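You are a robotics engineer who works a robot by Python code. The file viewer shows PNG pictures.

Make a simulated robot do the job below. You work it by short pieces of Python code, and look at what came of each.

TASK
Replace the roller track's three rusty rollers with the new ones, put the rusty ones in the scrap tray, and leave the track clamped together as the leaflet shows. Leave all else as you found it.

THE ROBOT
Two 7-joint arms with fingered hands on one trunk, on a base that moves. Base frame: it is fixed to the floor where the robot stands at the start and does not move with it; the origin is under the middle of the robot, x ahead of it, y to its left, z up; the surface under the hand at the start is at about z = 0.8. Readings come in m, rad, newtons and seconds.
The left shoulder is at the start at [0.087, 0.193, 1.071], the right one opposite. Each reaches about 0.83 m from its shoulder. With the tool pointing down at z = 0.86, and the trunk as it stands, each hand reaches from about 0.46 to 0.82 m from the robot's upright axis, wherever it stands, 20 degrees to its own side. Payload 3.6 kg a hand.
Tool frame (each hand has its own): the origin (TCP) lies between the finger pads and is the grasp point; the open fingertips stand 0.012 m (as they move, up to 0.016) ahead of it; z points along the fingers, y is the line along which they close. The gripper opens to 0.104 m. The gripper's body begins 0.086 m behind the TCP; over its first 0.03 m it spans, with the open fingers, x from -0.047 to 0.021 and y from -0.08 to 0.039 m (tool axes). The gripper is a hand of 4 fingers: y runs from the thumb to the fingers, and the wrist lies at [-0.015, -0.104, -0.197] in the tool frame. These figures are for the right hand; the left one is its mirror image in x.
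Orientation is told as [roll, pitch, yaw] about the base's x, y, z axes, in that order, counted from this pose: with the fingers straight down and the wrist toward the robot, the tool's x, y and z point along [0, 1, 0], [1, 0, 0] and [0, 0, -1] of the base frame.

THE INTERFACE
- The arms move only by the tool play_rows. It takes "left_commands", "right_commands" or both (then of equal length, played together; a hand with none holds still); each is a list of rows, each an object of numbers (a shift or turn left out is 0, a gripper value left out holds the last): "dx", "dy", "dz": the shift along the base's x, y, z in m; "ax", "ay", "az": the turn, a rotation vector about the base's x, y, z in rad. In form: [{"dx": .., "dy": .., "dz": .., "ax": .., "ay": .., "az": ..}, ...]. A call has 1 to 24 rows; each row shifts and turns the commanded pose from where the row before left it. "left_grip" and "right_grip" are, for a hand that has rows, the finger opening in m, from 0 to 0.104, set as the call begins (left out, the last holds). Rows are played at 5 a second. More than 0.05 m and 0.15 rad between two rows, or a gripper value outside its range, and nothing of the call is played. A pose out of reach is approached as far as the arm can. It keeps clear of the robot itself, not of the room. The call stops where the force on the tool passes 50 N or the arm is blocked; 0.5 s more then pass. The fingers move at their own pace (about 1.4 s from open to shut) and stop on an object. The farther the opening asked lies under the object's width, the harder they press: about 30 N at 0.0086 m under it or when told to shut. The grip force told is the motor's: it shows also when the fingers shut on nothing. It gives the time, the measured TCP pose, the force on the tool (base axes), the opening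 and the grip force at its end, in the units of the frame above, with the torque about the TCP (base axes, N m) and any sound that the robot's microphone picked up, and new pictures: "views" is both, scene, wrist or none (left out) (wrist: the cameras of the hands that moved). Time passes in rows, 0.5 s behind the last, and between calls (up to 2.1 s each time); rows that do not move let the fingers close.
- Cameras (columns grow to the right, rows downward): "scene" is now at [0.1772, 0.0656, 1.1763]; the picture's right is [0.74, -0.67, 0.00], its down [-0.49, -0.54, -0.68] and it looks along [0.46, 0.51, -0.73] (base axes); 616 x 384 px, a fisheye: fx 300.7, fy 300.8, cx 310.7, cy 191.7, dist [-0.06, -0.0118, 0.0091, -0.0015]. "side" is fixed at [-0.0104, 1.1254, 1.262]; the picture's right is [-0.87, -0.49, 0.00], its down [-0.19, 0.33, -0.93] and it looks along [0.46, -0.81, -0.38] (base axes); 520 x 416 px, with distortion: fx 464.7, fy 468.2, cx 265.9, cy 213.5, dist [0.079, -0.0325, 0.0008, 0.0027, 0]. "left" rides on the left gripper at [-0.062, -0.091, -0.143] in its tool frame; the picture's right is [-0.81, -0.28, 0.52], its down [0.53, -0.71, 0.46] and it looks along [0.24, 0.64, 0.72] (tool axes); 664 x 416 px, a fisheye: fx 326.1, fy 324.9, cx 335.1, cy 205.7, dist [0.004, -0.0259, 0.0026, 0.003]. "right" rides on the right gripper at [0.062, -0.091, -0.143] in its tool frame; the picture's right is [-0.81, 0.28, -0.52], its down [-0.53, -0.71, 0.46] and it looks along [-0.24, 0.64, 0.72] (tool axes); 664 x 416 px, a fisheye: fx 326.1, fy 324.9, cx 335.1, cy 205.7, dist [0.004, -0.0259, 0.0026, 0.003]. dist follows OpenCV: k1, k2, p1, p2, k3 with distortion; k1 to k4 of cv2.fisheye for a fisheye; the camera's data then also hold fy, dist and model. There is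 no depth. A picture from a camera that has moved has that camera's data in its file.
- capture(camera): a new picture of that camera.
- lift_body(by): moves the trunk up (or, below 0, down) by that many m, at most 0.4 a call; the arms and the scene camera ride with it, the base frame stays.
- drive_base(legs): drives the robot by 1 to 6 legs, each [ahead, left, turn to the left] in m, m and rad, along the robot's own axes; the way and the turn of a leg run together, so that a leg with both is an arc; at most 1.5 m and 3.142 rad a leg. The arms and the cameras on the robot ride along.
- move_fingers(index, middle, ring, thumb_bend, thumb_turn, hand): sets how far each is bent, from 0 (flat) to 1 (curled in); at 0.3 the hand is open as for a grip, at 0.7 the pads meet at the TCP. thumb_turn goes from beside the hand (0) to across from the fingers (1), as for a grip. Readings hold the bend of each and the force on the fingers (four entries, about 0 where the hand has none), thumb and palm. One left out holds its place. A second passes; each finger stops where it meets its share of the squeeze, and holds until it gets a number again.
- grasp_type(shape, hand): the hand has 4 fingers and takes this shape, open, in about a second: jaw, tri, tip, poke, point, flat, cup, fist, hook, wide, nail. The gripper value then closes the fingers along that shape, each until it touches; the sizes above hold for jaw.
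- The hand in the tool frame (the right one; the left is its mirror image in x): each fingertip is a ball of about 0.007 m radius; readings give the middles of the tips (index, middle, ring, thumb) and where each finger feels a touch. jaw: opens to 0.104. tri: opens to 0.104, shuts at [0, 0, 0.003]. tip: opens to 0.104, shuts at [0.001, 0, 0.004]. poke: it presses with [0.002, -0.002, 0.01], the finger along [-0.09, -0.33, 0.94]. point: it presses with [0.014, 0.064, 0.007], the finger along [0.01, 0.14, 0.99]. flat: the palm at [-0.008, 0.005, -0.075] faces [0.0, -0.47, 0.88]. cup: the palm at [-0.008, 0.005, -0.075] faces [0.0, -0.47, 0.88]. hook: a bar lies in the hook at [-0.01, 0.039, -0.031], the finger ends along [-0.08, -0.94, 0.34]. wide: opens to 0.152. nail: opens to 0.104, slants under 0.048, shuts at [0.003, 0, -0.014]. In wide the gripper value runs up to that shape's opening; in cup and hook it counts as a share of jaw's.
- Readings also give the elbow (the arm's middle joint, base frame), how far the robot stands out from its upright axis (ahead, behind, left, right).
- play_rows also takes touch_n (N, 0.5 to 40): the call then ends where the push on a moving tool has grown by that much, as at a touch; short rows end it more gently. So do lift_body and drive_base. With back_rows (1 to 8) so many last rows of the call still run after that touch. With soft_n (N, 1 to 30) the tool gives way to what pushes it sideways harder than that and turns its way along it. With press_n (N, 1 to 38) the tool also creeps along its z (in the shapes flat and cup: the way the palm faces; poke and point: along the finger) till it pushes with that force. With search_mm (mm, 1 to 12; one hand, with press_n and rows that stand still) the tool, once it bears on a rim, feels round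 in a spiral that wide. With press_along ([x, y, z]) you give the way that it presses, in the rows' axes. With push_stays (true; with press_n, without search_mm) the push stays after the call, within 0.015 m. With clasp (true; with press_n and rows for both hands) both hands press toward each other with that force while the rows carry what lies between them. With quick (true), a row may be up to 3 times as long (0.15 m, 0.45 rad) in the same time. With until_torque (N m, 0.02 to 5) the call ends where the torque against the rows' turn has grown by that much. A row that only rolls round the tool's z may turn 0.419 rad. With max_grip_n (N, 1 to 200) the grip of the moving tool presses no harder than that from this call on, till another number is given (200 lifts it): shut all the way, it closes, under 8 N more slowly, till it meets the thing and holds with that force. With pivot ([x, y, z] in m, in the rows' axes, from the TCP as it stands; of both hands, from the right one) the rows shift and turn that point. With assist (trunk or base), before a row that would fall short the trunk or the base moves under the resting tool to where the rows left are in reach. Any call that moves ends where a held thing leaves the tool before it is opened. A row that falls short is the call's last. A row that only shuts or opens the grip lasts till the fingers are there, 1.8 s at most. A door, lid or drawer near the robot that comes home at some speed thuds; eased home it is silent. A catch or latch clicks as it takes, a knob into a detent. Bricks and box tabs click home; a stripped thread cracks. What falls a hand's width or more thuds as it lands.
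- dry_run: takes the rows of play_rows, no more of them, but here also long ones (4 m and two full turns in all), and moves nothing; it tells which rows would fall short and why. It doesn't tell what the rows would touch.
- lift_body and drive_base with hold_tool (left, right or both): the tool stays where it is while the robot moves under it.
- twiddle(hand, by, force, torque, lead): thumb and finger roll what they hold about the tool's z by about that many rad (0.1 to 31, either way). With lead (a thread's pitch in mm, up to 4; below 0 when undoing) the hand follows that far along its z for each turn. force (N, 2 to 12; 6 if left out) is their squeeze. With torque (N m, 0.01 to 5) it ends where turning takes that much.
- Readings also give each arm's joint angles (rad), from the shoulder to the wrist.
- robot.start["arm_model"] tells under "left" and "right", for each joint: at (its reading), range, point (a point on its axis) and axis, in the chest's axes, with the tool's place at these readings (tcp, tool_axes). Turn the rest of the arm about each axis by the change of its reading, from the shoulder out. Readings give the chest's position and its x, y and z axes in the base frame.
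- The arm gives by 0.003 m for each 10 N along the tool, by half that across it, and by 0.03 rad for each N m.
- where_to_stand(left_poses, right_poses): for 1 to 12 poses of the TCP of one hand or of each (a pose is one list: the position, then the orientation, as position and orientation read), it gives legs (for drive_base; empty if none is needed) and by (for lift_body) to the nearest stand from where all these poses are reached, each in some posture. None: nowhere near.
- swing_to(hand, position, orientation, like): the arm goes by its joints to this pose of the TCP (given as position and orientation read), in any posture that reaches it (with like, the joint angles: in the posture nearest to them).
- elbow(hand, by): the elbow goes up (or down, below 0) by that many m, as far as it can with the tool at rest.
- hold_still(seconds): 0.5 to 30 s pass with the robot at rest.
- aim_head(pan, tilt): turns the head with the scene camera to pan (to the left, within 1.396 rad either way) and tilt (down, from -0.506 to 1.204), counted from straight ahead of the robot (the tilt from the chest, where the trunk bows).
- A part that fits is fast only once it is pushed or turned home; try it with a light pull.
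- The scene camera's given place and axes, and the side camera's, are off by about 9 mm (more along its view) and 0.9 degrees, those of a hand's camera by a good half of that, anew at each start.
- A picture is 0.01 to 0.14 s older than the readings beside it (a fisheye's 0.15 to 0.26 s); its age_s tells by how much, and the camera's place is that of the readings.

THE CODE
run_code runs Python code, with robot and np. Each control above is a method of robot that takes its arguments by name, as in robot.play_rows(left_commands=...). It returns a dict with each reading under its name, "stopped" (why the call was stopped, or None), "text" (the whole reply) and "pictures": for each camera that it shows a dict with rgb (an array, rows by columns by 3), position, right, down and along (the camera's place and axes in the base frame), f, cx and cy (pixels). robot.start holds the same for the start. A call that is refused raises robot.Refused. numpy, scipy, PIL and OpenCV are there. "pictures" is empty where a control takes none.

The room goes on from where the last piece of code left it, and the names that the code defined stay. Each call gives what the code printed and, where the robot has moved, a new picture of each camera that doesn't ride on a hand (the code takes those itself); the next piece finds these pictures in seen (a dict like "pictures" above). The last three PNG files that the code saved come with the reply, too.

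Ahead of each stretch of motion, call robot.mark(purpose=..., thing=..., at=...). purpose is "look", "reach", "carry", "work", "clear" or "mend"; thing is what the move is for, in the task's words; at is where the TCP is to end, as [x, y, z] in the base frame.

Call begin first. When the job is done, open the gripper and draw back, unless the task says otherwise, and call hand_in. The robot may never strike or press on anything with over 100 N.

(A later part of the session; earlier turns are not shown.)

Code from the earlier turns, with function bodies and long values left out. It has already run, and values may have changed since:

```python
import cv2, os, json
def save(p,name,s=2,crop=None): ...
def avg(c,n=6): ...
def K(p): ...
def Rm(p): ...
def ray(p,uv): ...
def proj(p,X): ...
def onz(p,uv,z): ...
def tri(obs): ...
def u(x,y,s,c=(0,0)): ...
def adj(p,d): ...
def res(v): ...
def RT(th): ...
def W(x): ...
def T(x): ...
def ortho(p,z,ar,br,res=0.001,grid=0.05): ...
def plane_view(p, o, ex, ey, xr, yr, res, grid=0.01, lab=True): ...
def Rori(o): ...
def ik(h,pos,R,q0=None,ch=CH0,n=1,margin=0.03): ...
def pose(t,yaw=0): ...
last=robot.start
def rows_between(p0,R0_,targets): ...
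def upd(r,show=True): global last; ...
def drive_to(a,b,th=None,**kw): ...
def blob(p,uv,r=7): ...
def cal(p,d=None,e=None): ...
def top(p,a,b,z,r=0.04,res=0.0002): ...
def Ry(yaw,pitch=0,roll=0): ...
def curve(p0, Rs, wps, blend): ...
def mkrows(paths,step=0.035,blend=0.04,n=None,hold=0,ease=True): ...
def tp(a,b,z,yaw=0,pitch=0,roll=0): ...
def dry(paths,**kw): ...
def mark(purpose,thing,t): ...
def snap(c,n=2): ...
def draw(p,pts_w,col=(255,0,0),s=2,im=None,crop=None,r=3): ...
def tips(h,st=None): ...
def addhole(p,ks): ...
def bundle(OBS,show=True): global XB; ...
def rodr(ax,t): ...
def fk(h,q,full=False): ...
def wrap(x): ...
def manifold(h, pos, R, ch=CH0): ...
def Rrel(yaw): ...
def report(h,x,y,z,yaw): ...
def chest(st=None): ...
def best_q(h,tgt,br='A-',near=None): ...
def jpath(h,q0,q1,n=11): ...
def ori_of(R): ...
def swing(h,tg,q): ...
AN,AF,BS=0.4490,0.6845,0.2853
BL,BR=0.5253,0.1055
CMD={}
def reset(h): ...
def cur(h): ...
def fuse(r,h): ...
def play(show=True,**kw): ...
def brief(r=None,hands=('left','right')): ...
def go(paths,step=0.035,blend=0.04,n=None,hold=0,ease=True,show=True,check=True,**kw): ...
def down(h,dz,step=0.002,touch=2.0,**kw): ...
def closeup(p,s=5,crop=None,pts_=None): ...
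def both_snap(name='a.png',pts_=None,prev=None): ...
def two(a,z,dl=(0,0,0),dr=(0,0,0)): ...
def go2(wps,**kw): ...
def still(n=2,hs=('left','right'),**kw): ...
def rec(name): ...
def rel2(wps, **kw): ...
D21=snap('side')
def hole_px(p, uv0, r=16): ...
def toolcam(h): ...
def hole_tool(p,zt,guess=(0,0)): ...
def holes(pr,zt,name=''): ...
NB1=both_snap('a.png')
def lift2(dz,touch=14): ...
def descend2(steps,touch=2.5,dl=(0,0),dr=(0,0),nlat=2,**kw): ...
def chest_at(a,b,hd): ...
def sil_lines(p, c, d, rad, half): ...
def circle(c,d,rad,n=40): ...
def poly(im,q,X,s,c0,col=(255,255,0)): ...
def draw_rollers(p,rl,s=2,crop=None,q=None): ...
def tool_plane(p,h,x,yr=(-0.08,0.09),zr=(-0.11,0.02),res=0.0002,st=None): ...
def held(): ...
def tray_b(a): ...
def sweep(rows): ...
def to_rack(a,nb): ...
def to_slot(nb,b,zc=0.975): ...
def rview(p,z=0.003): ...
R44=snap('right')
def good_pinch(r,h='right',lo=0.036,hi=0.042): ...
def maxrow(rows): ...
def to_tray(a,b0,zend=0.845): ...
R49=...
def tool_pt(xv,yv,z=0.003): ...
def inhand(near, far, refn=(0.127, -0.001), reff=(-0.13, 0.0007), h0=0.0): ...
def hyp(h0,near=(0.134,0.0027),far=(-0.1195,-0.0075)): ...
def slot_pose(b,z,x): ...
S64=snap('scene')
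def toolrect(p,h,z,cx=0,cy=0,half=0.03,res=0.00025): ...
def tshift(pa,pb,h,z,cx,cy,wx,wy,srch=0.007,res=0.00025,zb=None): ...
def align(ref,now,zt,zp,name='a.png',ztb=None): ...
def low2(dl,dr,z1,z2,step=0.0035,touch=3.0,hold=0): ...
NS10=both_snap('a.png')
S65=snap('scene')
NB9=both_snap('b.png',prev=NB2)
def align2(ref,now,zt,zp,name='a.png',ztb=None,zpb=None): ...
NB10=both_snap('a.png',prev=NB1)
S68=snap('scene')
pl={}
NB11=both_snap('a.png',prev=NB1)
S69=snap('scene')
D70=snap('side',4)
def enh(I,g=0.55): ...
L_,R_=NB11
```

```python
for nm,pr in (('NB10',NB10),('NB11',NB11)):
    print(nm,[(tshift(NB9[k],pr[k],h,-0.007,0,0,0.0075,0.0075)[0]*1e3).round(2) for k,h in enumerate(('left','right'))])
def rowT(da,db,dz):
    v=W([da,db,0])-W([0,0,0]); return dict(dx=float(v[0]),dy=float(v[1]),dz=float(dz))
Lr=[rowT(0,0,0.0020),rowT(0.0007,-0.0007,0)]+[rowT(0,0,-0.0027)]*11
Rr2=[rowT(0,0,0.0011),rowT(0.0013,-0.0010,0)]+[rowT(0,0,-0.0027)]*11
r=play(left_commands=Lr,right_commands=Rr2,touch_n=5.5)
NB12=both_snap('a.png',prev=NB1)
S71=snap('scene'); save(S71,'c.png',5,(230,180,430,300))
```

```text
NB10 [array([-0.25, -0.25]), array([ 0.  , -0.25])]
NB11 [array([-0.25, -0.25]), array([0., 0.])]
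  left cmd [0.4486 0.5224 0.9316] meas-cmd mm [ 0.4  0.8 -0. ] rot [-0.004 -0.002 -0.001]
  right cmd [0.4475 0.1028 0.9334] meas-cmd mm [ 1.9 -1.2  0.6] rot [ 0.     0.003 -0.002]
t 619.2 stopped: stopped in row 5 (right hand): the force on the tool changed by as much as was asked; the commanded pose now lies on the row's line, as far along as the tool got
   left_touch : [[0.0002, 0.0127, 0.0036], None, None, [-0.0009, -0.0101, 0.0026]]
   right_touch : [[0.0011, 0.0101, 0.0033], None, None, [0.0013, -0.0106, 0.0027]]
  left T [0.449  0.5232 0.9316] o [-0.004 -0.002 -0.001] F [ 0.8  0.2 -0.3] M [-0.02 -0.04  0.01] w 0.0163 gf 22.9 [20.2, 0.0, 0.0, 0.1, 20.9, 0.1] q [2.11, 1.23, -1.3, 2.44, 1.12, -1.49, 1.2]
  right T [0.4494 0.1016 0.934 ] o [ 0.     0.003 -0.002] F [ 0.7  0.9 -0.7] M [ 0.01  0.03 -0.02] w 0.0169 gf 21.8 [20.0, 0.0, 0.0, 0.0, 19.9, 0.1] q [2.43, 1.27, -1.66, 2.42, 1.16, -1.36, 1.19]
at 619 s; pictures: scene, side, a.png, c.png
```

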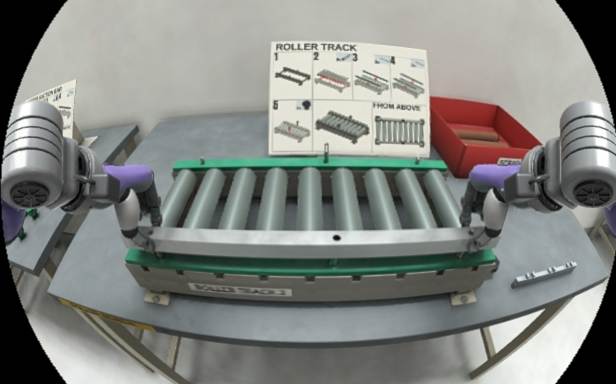

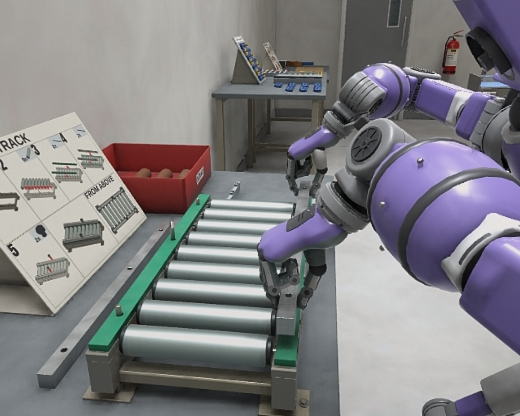

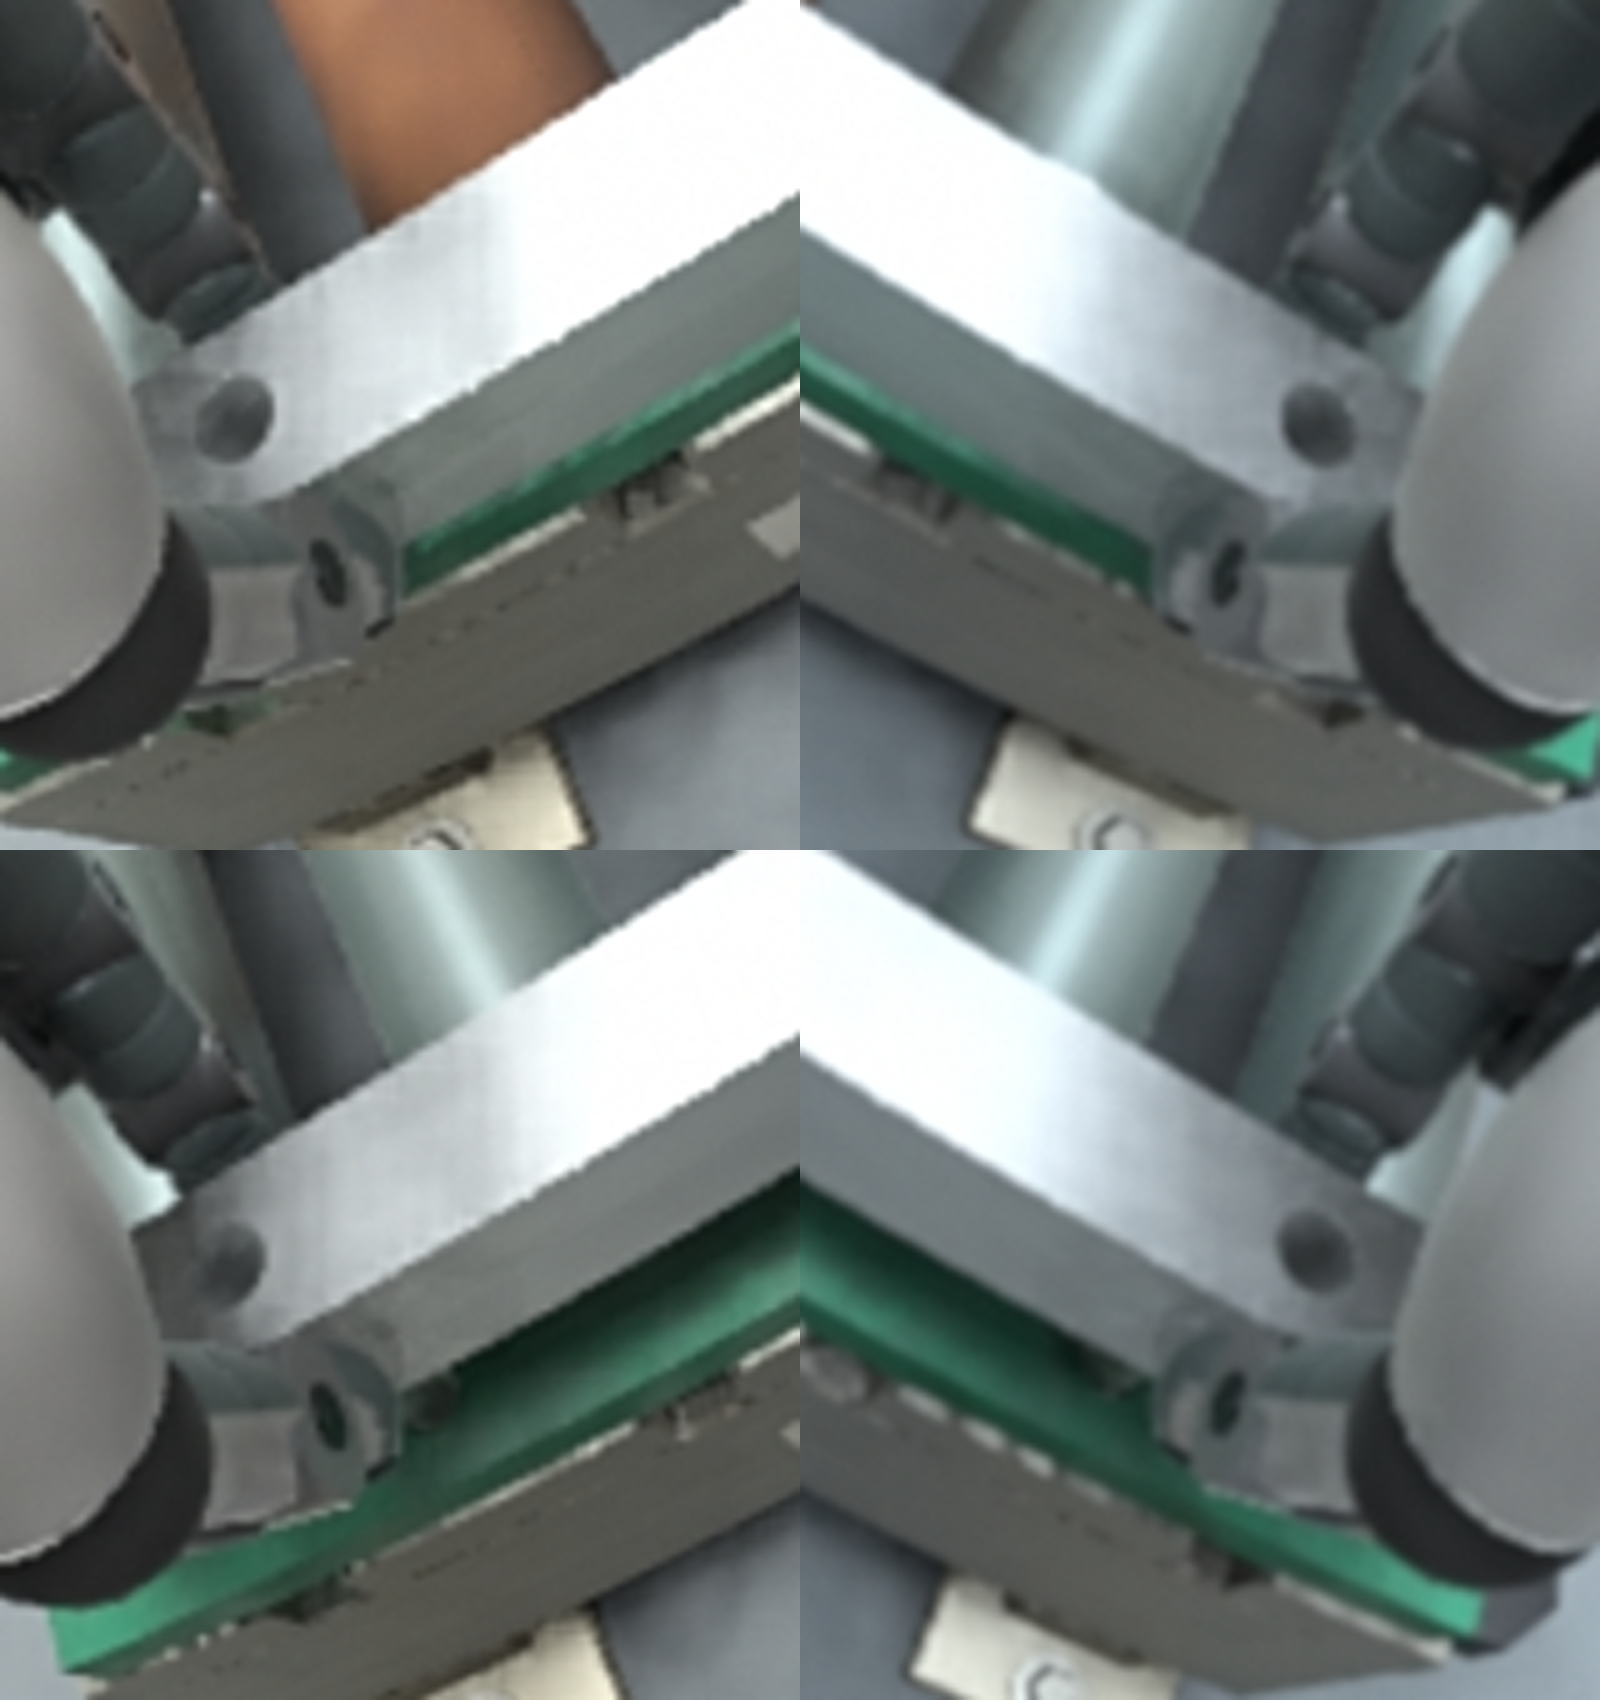

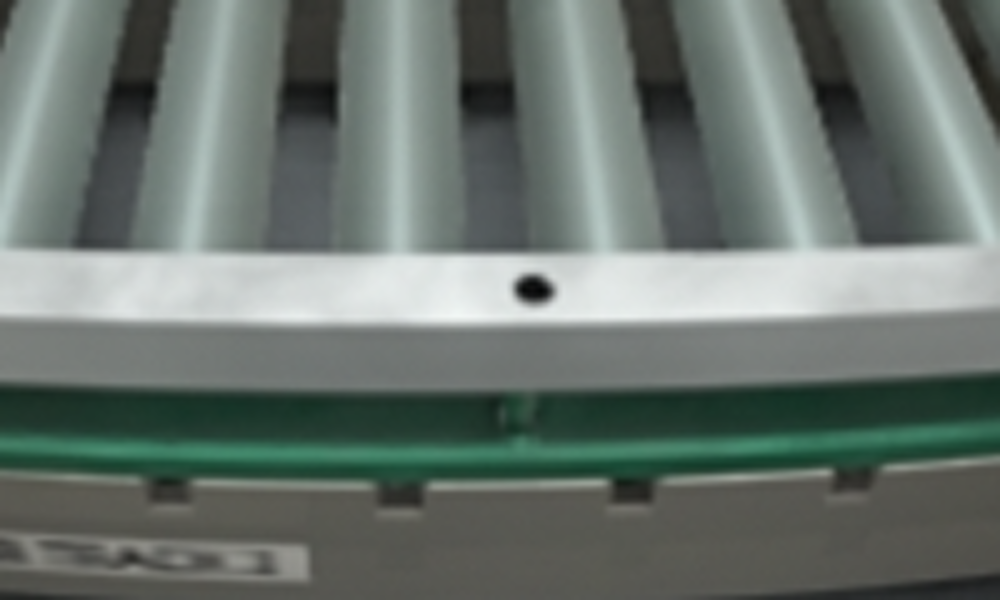

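```python
S72=snap('scene',6); D72=snap('side',6)
def zoomgrid(p,box,s,marks=(),g=0.7):
    x0,y0,x1,y1=box
    M=np.array([[1/s,0,x0],[0,1/s,y0]],float)
    I=cv2.warpAffine(p['rgb'],M,(int((x1-x0)*s),int((y1-y0)*s)),flags=cv2.INTER_CUBIC|cv2.WARP_INVERSE_MAP)
    I=np.ascontiguousarray(enh(I,g))
    for poly_,col in marks:
        q=((np.array(poly_)-[x0,y0])*s*16).round().astype(np.int32)
        cv2.polylines(I,[q],False,col,1,cv2.LINE_AA,4)
    return I
def ring(a,b,z,r,n=32): 
    t=np.linspace(0,2*np.pi,n); return np.array([W([a+r*np.cos(x),b+r*np.sin(x),z]) for x in t])
def studmarks(p,zs,a=AN,b=BS):
    c=cal(p); return [(proj(c,ring(a,b,z,r)),col) for z,r,col in zs]
Y_=(255,255,0); M_=(255,0,255)
ims=[zoomgrid(S64,(320,215,352,285),12,studmarks(S64,[(0.881,0.004,Y_),(0.93,0.004,Y_),(0.954,0.00475,M_)])),
     zoomgrid(S65,(320,215,352,285),12,studmarks(S65,[(0.881,0.004,Y_),(0.93,0.004,Y_),(0.9165,0.00475,M_)])),
     zoomgrid(S69,(320,215,352,285),12,studmarks(S69,[(0.891,0.004,Y_),(0.939,0.00475,M_)])),
     zoomgrid(S72,(320,215,352,285),12,studmarks(S72,[(0.891,0.004,Y_),(0.939,0.00475,M_)]))]
save(np.hstack(ims),'a.png',1)
for nm,p in (('S64',S64),('S65',S65),('S69',S69),('S72',S72)): print(nm,T(np.array(p['position'])).round(4),np.round(p['along'],4))
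def barbox(p,a,z0,z1,bend,w):
    c=cal(p); out=[]
    out.append((proj(c,np.array([W([a-w,bend,z0]),W([a+w,bend,z0]),W([a+w,bend,z1]),W([a-w,bend,z1]),W([a-w,bend,z0])])),Y_))
    for s_ in (-w,w): out.append((proj(c,np.array([W([a+s_,b_,z1]) for b_ in np.linspace(bend,0.05,12)])),Y_))
    return out
save(np.hstack([zoomgrid(D72,(265,215,325,385),5,barbox(D72,AN,0.915,0.939,0.575,0.011)+barbox(D72,AN,0.881,0.891,0.585,0.013)[:1]),
 zoomgrid(D21,(265,215,325,385),5,barbox(D21,AN,0.891,0.915,0.575,0.011)+barbox(D21,AN,0.881,0.891,0.585,0.013)[:1]),
 zoomgrid(D72,(265,215,325,385),5),zoomgrid(D21,(265,215,325,385),5)]),'b.png',1)
```

```text
S64 [0.2142 0.3196 1.1919] [ 0.7211  0.2935 -0.6276]
S65 [0.2142 0.3196 1.1919] [ 0.7211  0.2935 -0.6276]
S69 [0.2129 0.3196 1.198 ] [ 0.7211  0.2934 -0.6277]
S72 [0.2129 0.3196 1.1981] [ 0.7211  0.2935 -0.6276]
at 619 s; pictures: a.png, b.png
```

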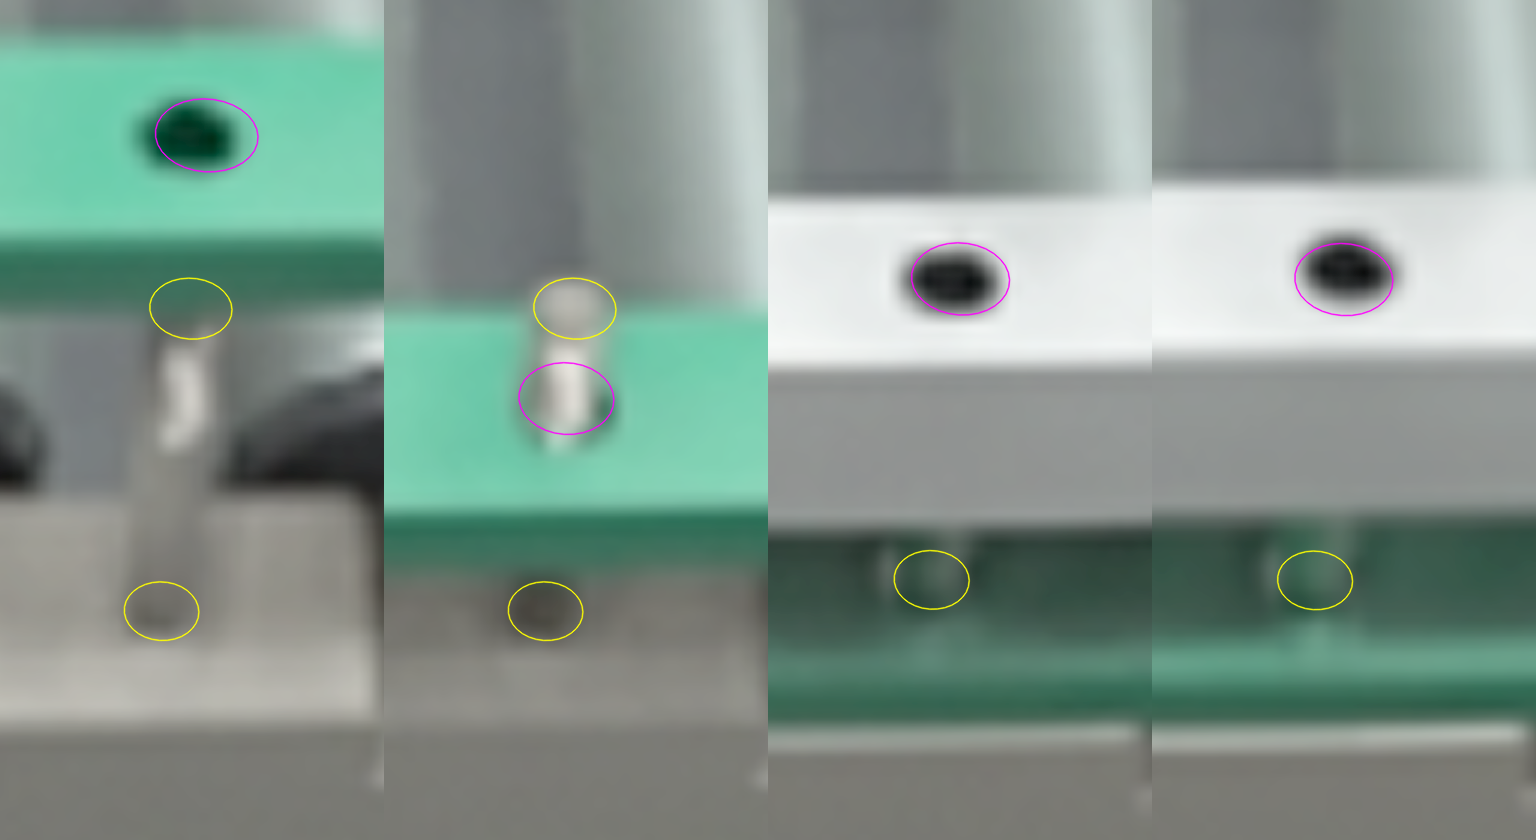

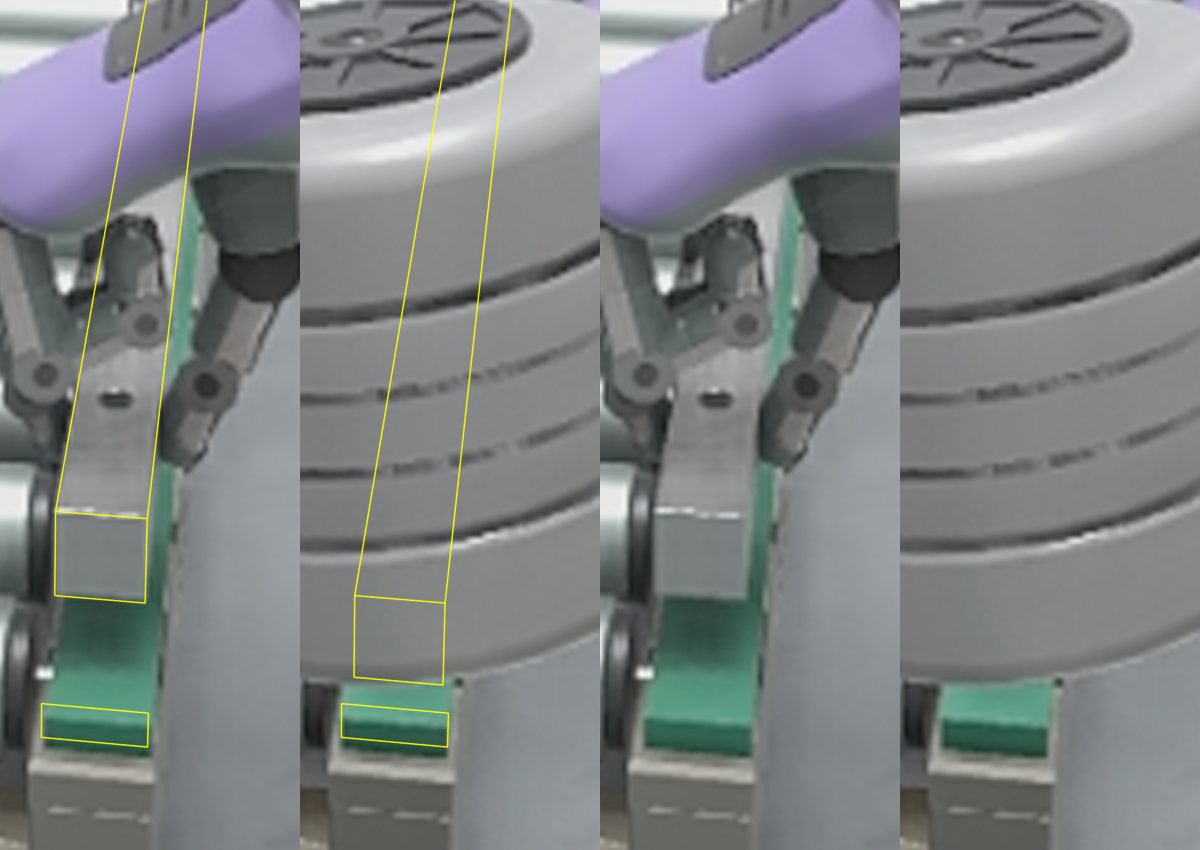

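```python
def wrect(p,o,ex,ey,hx,hy,res=0.00025):
    c=cal(p); gx=np.arange(-hx,hx+1e-9,res); gy=np.arange(-hy,hy+1e-9,res); X,Y=np.meshgrid(gx,gy)
    Pt=np.array(o)[None]+X.ravel()[:,None]*np.array(ex)[None]+Y.ravel()[:,None]*np.array(ey)[None]
    Pw=np.array([W(x) for x in np.array([[0,0,0],[1,0,0],[0,1,0],[0,0,1]],float)]); Mw=(Pw[1:]-Pw[0])
    uv=proj(c,Pt@Mw+Pw[0]).reshape(X.shape+(2,)).astype(np.float32)
    return cv2.remap(p['rgb'],np.ascontiguousarray(uv[...,0]),np.ascontiguousarray(uv[...,1]),cv2.INTER_CUBIC)
sets={'strip':(NS10[0],NS10[1],S65),'bar2':(NB11[0],NB11[1],S69),'bar3':(NB12[0],NB12[1],S72)}
rowsim=[]
for nm,ps in sets.items():
    rowsim.append(np.hstack([enh(wrect(p,[0.433,BS,0.875],[0,-1,0],[0,0,-1],0.055,0.02),0.6) for p in ps]))
save(np.vstack(rowsim),'a.png',1.2)
rowsim=[]
for nm,ps,z in (('strip',sets['strip'],0.930),('strip',sets['strip'],0.916),('bar2',sets['bar2'],0.939),('bar3',sets['bar3'],0.939)):
    l_=[]
    for p in ps:
        I=np.ascontiguousarray(wrect(p,[AN,BS,z],[0,-1,0],[-1,0,0],0.015,0.015,res=0.0001))
        cv2.circle(I,(150,150),40 if z==0.930 else 47,(255,0,255),1,cv2.LINE_AA); l_.append(I)
    rowsim.append(np.hstack(l_))
save(np.vstack(rowsim),'b.png',1)
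```

```text
at 619 s; pictures: a.png, b.png
```

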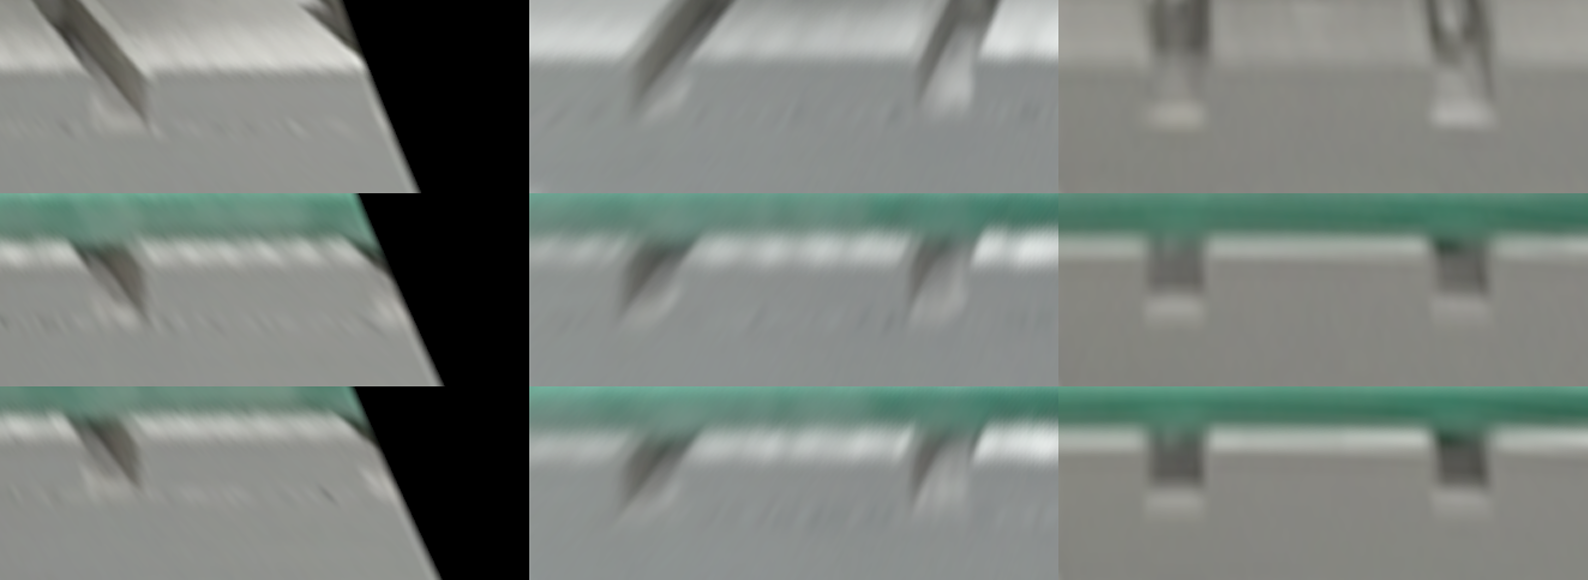

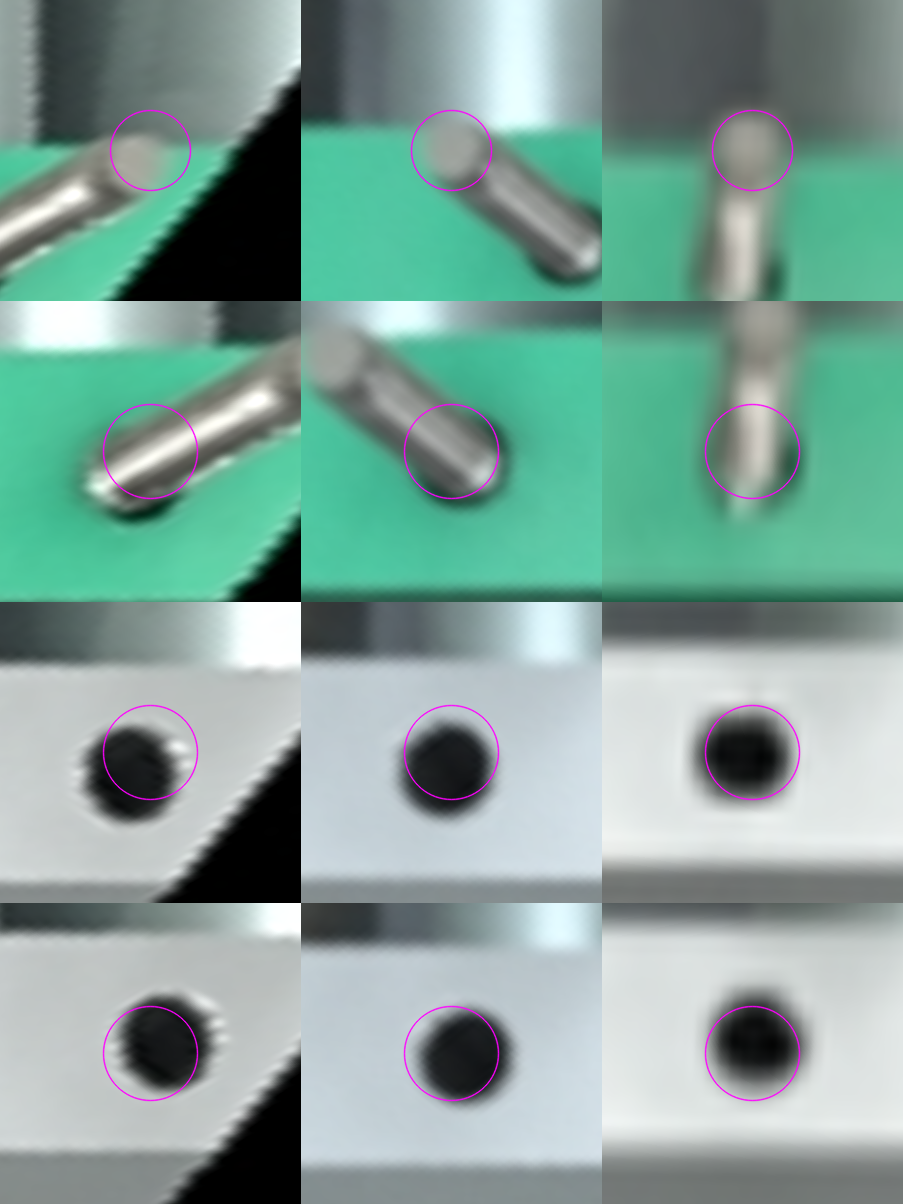

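```python
seq=[rowT(-0.00025,0.0006,0),rowT(-0.00025,0.0006,-0.0003),rowT(0,0.0001,-0.0005)]
Lr=seq+[rowT(0,0,-0.0027)]*10
Rr2=seq+[rowT(0,0,-0.00288)]*10
r=play(left_commands=Lr,right_commands=Rr2,touch_n=6)
NB13=both_snap('a.png',prev=NB1)
S73=snap('scene',4); save(S73,'c.png',5,(230,180,430,300))
```

```text
left cmd [0.4481 0.5237 0.9081] meas-cmd mm [ 0.8  1.  -0. ] rot [-0.004 -0.002 -0.001]
  right cmd [0.447  0.1041 0.9085] meas-cmd mm [ 1.3 -0.6  0. ] rot [ 0.002  0.003 -0.002]
t 622.4 stopped: stopped in row 13 (right hand): the force on the tool changed by as much as was asked; the commanded pose now lies on the row's line, as far along as the tool got
   left_touch : [[0.0002, 0.0113, 0.0042], None, None, [-0.0012, -0.0094, 0.0026]]
   right_touch : [[0.0017, 0.0105, 0.0039], None, None, [0.0018, -0.0115, 0.0029]]
  left T [0.4488 0.5247 0.9081] o [-0.004 -0.002 -0.001] F [ 1.3  0.8 -1. ] M [ 0.    0.   -0.01] w 0.0163 gf 22.2 [20.5, 0.0, 0.1, 0.1, 20.9, 0.0] q [2.04, 1.24, -1.33, 2.45, 1.04, -1.45, 1.22]
  right T [0.4483 0.1035 0.9085] o [ 0.002  0.003 -0.002] F [ 1.2 -0.3 -1.2] M [ 0.02 -0.03  0.  ] w 0.0168 gf 22.5 [20.2, 0.1, 0.0, 0.1, 20.1, 0.0] q [2.36, 1.27, -1.68, 2.44, 1.07, -1.33, 1.23]
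at 622 s; pictures: scene, side, a.png, c.png
```

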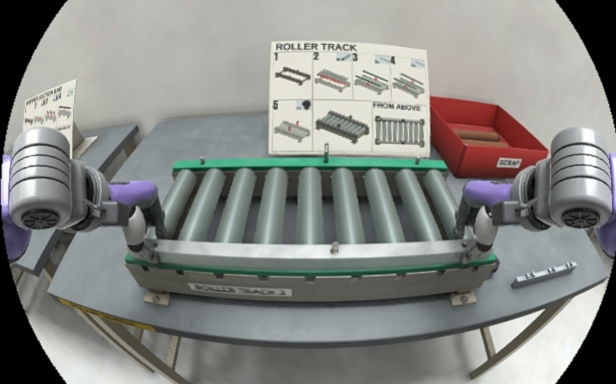

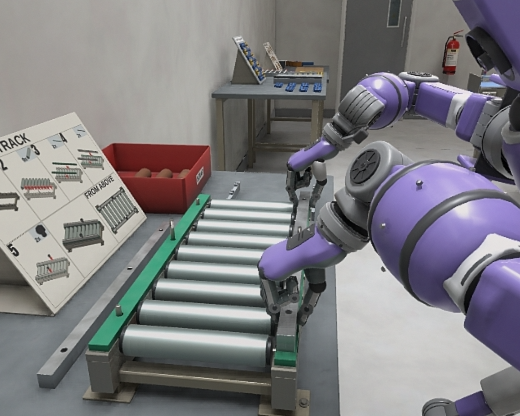

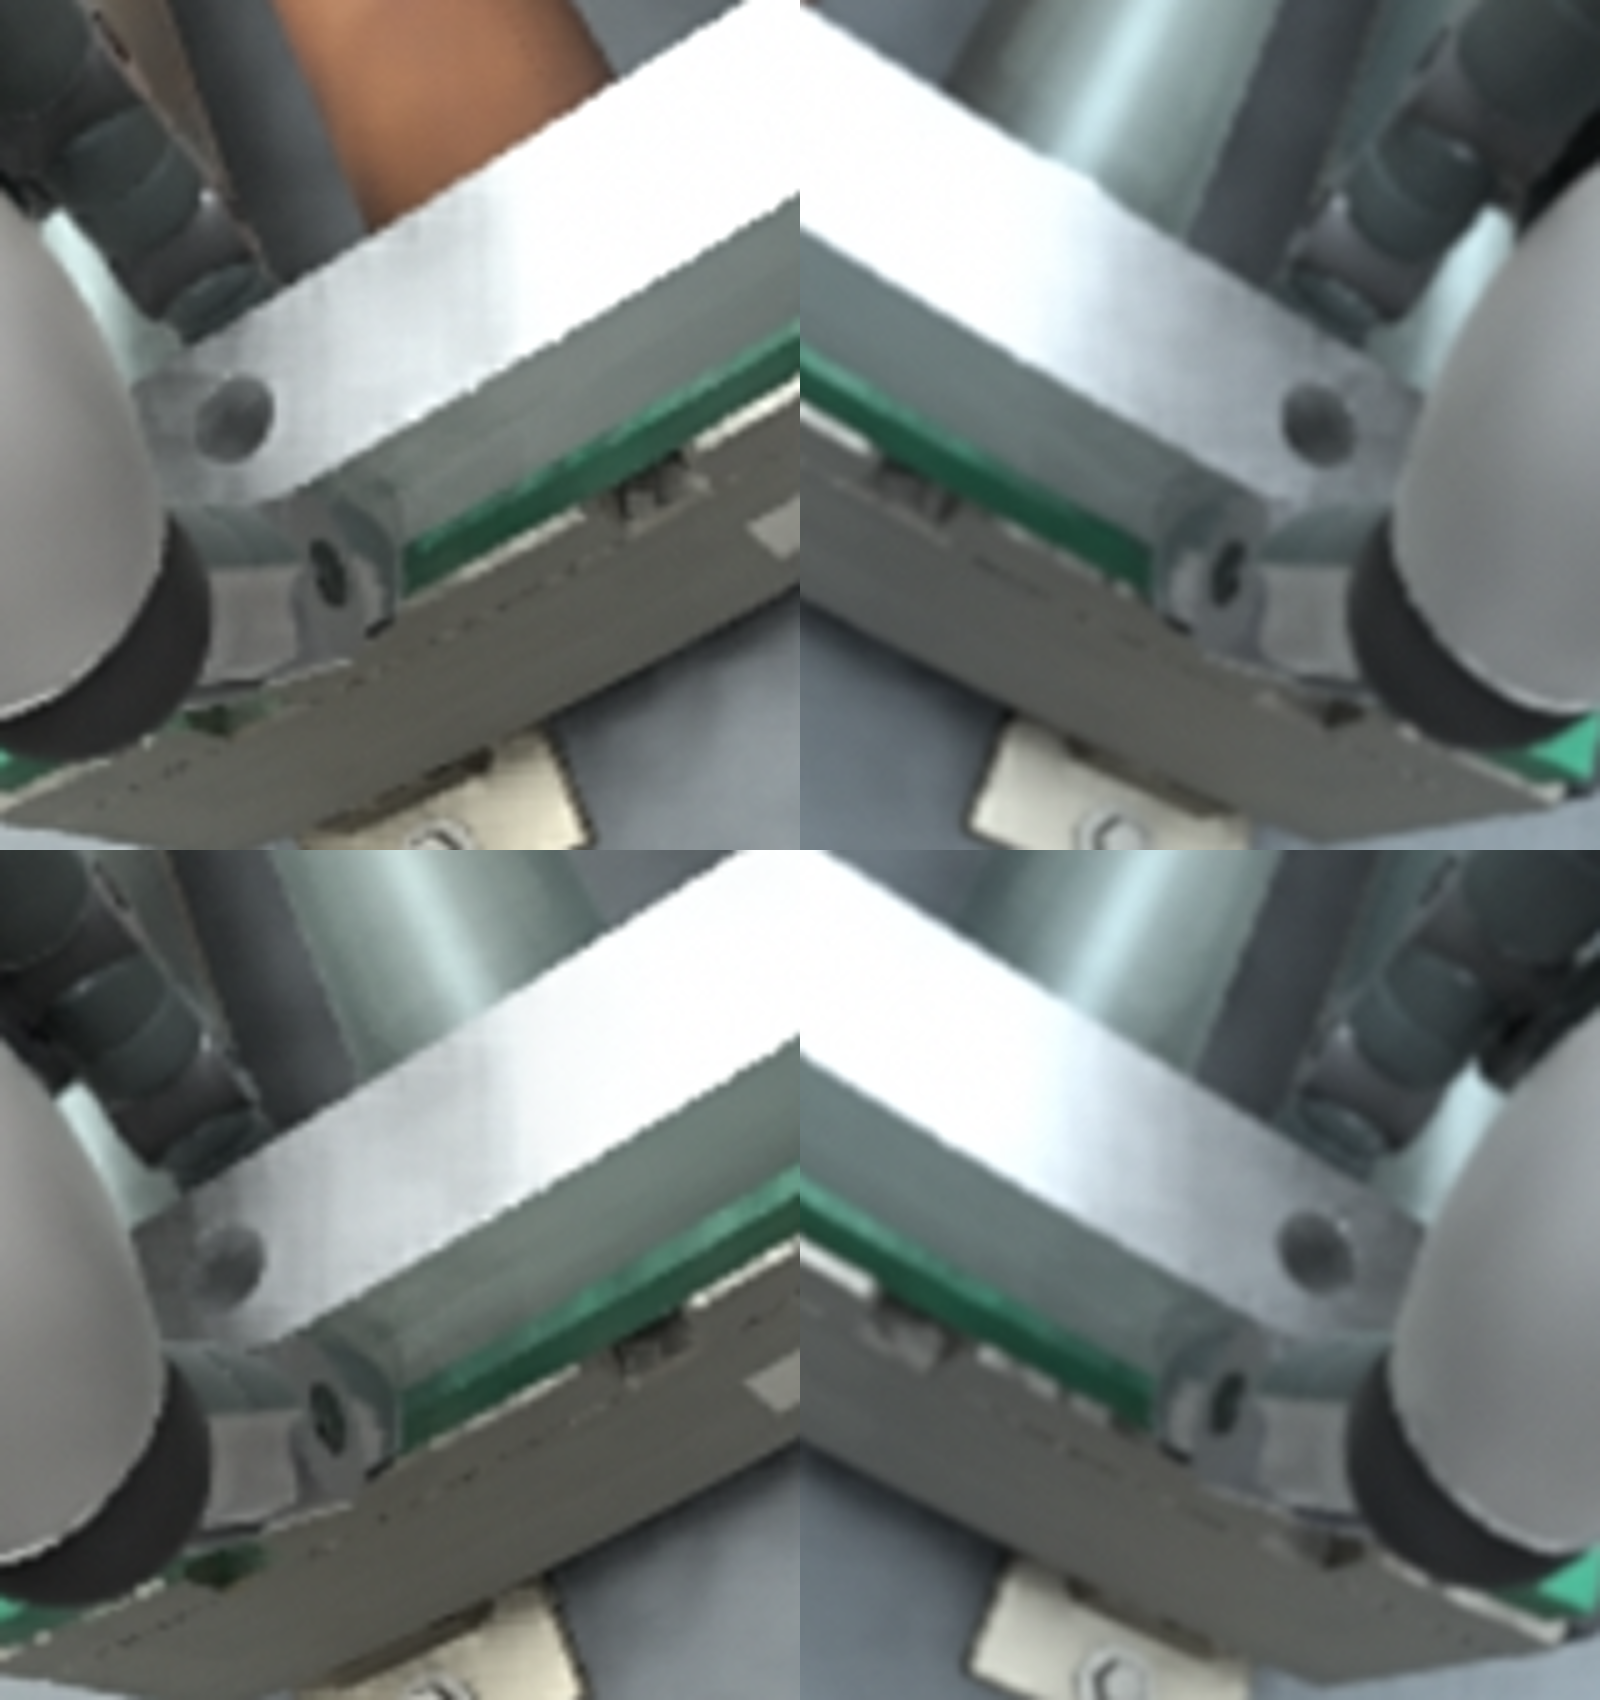

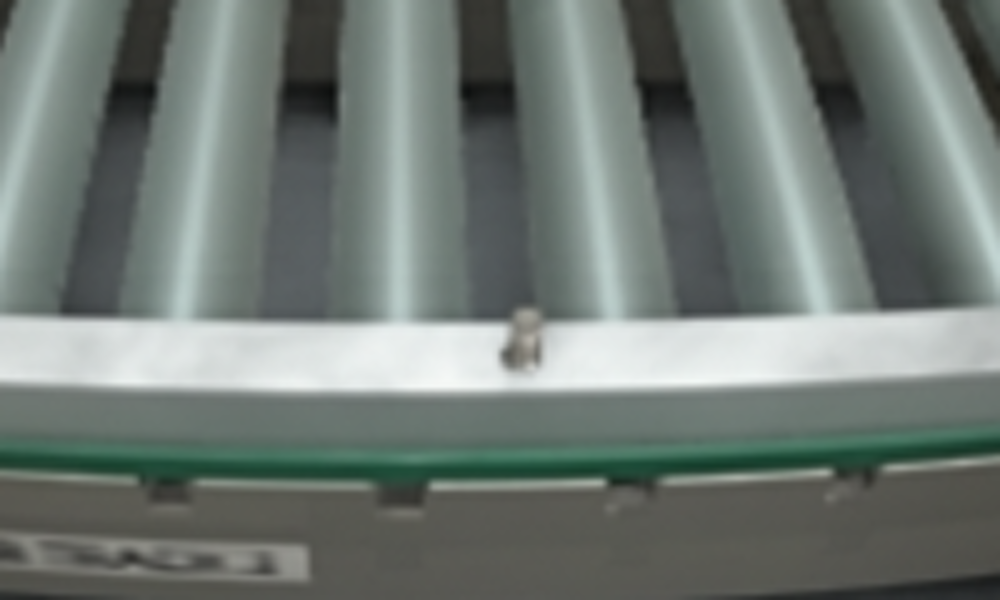

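```python
mark('clear','near bar',[AN,BR,0.955])
r=still(2,left_grip=0.04,right_grip=0.04)
mark('reach','far bar',[0.775,BR,0.816])
tl_,tr_=T(CMD['left'][0]),T(CMD['right'][0])
pl={'left':[tp(tl_[0],tl_[1],0.958,0),tp(0.775,0.525,0.958,0),tp(0.775,0.525,0.843,0)],
    'right':[tp(tr_[0],tr_[1],0.958,0),tp(0.775,0.1052,0.958,0),tp(0.775,0.1052,0.843,0)]}
r=go(pl,step=0.03,blend=0.025,hold=2)
FB5=both_snap('a.png'); holes(FB5,0.020,'hover')
```

```text
left cmd [0.4483 0.5239 0.9081] meas-cmd mm [ 0.9  0.9 -0.1] rot [-0.006 -0.001  0.001]
  right cmd [0.4472 0.1041 0.9082] meas-cmd mm [ 1.   0.2 -1.2] rot [ 0.     0.003 -0.002]
t 624.1 stopped: None
  left T [0.4489 0.5246 0.908 ] o [-0.006 -0.001  0.001] F [-0.2 -0.3 -0.2] M [-0.01  0.01  0.01] w 0.0399 gf 0.0 [0.0, 0.1, 0.0, 0.0, 0.0, 0.0] q [2.04, 1.24, -1.33, 2.45, 1.04, -1.45, 1.22]
  right T [0.448  0.1043 0.9073] o [ 0.     0.003 -0.002] F [-0.3  0.2  0.3] M [ 0.01 -0.04  0.02] w 0.0397 gf 0.0 [0.0, 0.0, 0.0, 0.1, 0.0, 0.0] q [2.36, 1.27, -1.68, 2.44, 1.07, -1.33, 1.23]
  left cmd [0.7751 0.5249 0.8429] meas-cmd mm [ 0.3 -0.7 -0.7] rot [-0.004  0.001  0.001]
  right cmd [0.7752 0.1049 0.843 ] meas-cmd mm [ 1.  -1.3  0.1] rot [ 0.002  0.001 -0.002]
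t 629.0 stopped: None
  left T [0.7753 0.5243 0.8423] o [-0.004  0.001  0.001] F [ 0.1 -0.5  0.4] M [-0.02 -0.    0.  ] w 0.0399 gf 0.1 [0.0, 0.0, 0.0, 0.0, 0.0, 0.0] q [2.02, 0.37, -1.34, 0.67, 1.14, -0.97, 0.36]
  right T [0.776  0.1039 0.8431] o [ 0.002  0.001 -0.002] F [ 0.4 -0.2  0. ] M [ 0.01 -0.   -0.02] w 0.0394 gf 0.0 [0.0, 0.0, 0.1, 0.0, 0.1, 0.0] q [2.1, 0.36, -1.6, 0.63, 1.38, -0.88, 0.35]
hover L ab mm [-1.1 -2.6] px [351.6 275.3] size [13.2 16.3] | R ab mm [-0.3 -0. ] px [321.5 284.7] size [12.3 15.4] |
at 629 s; pictures: scene, side, a.png
```

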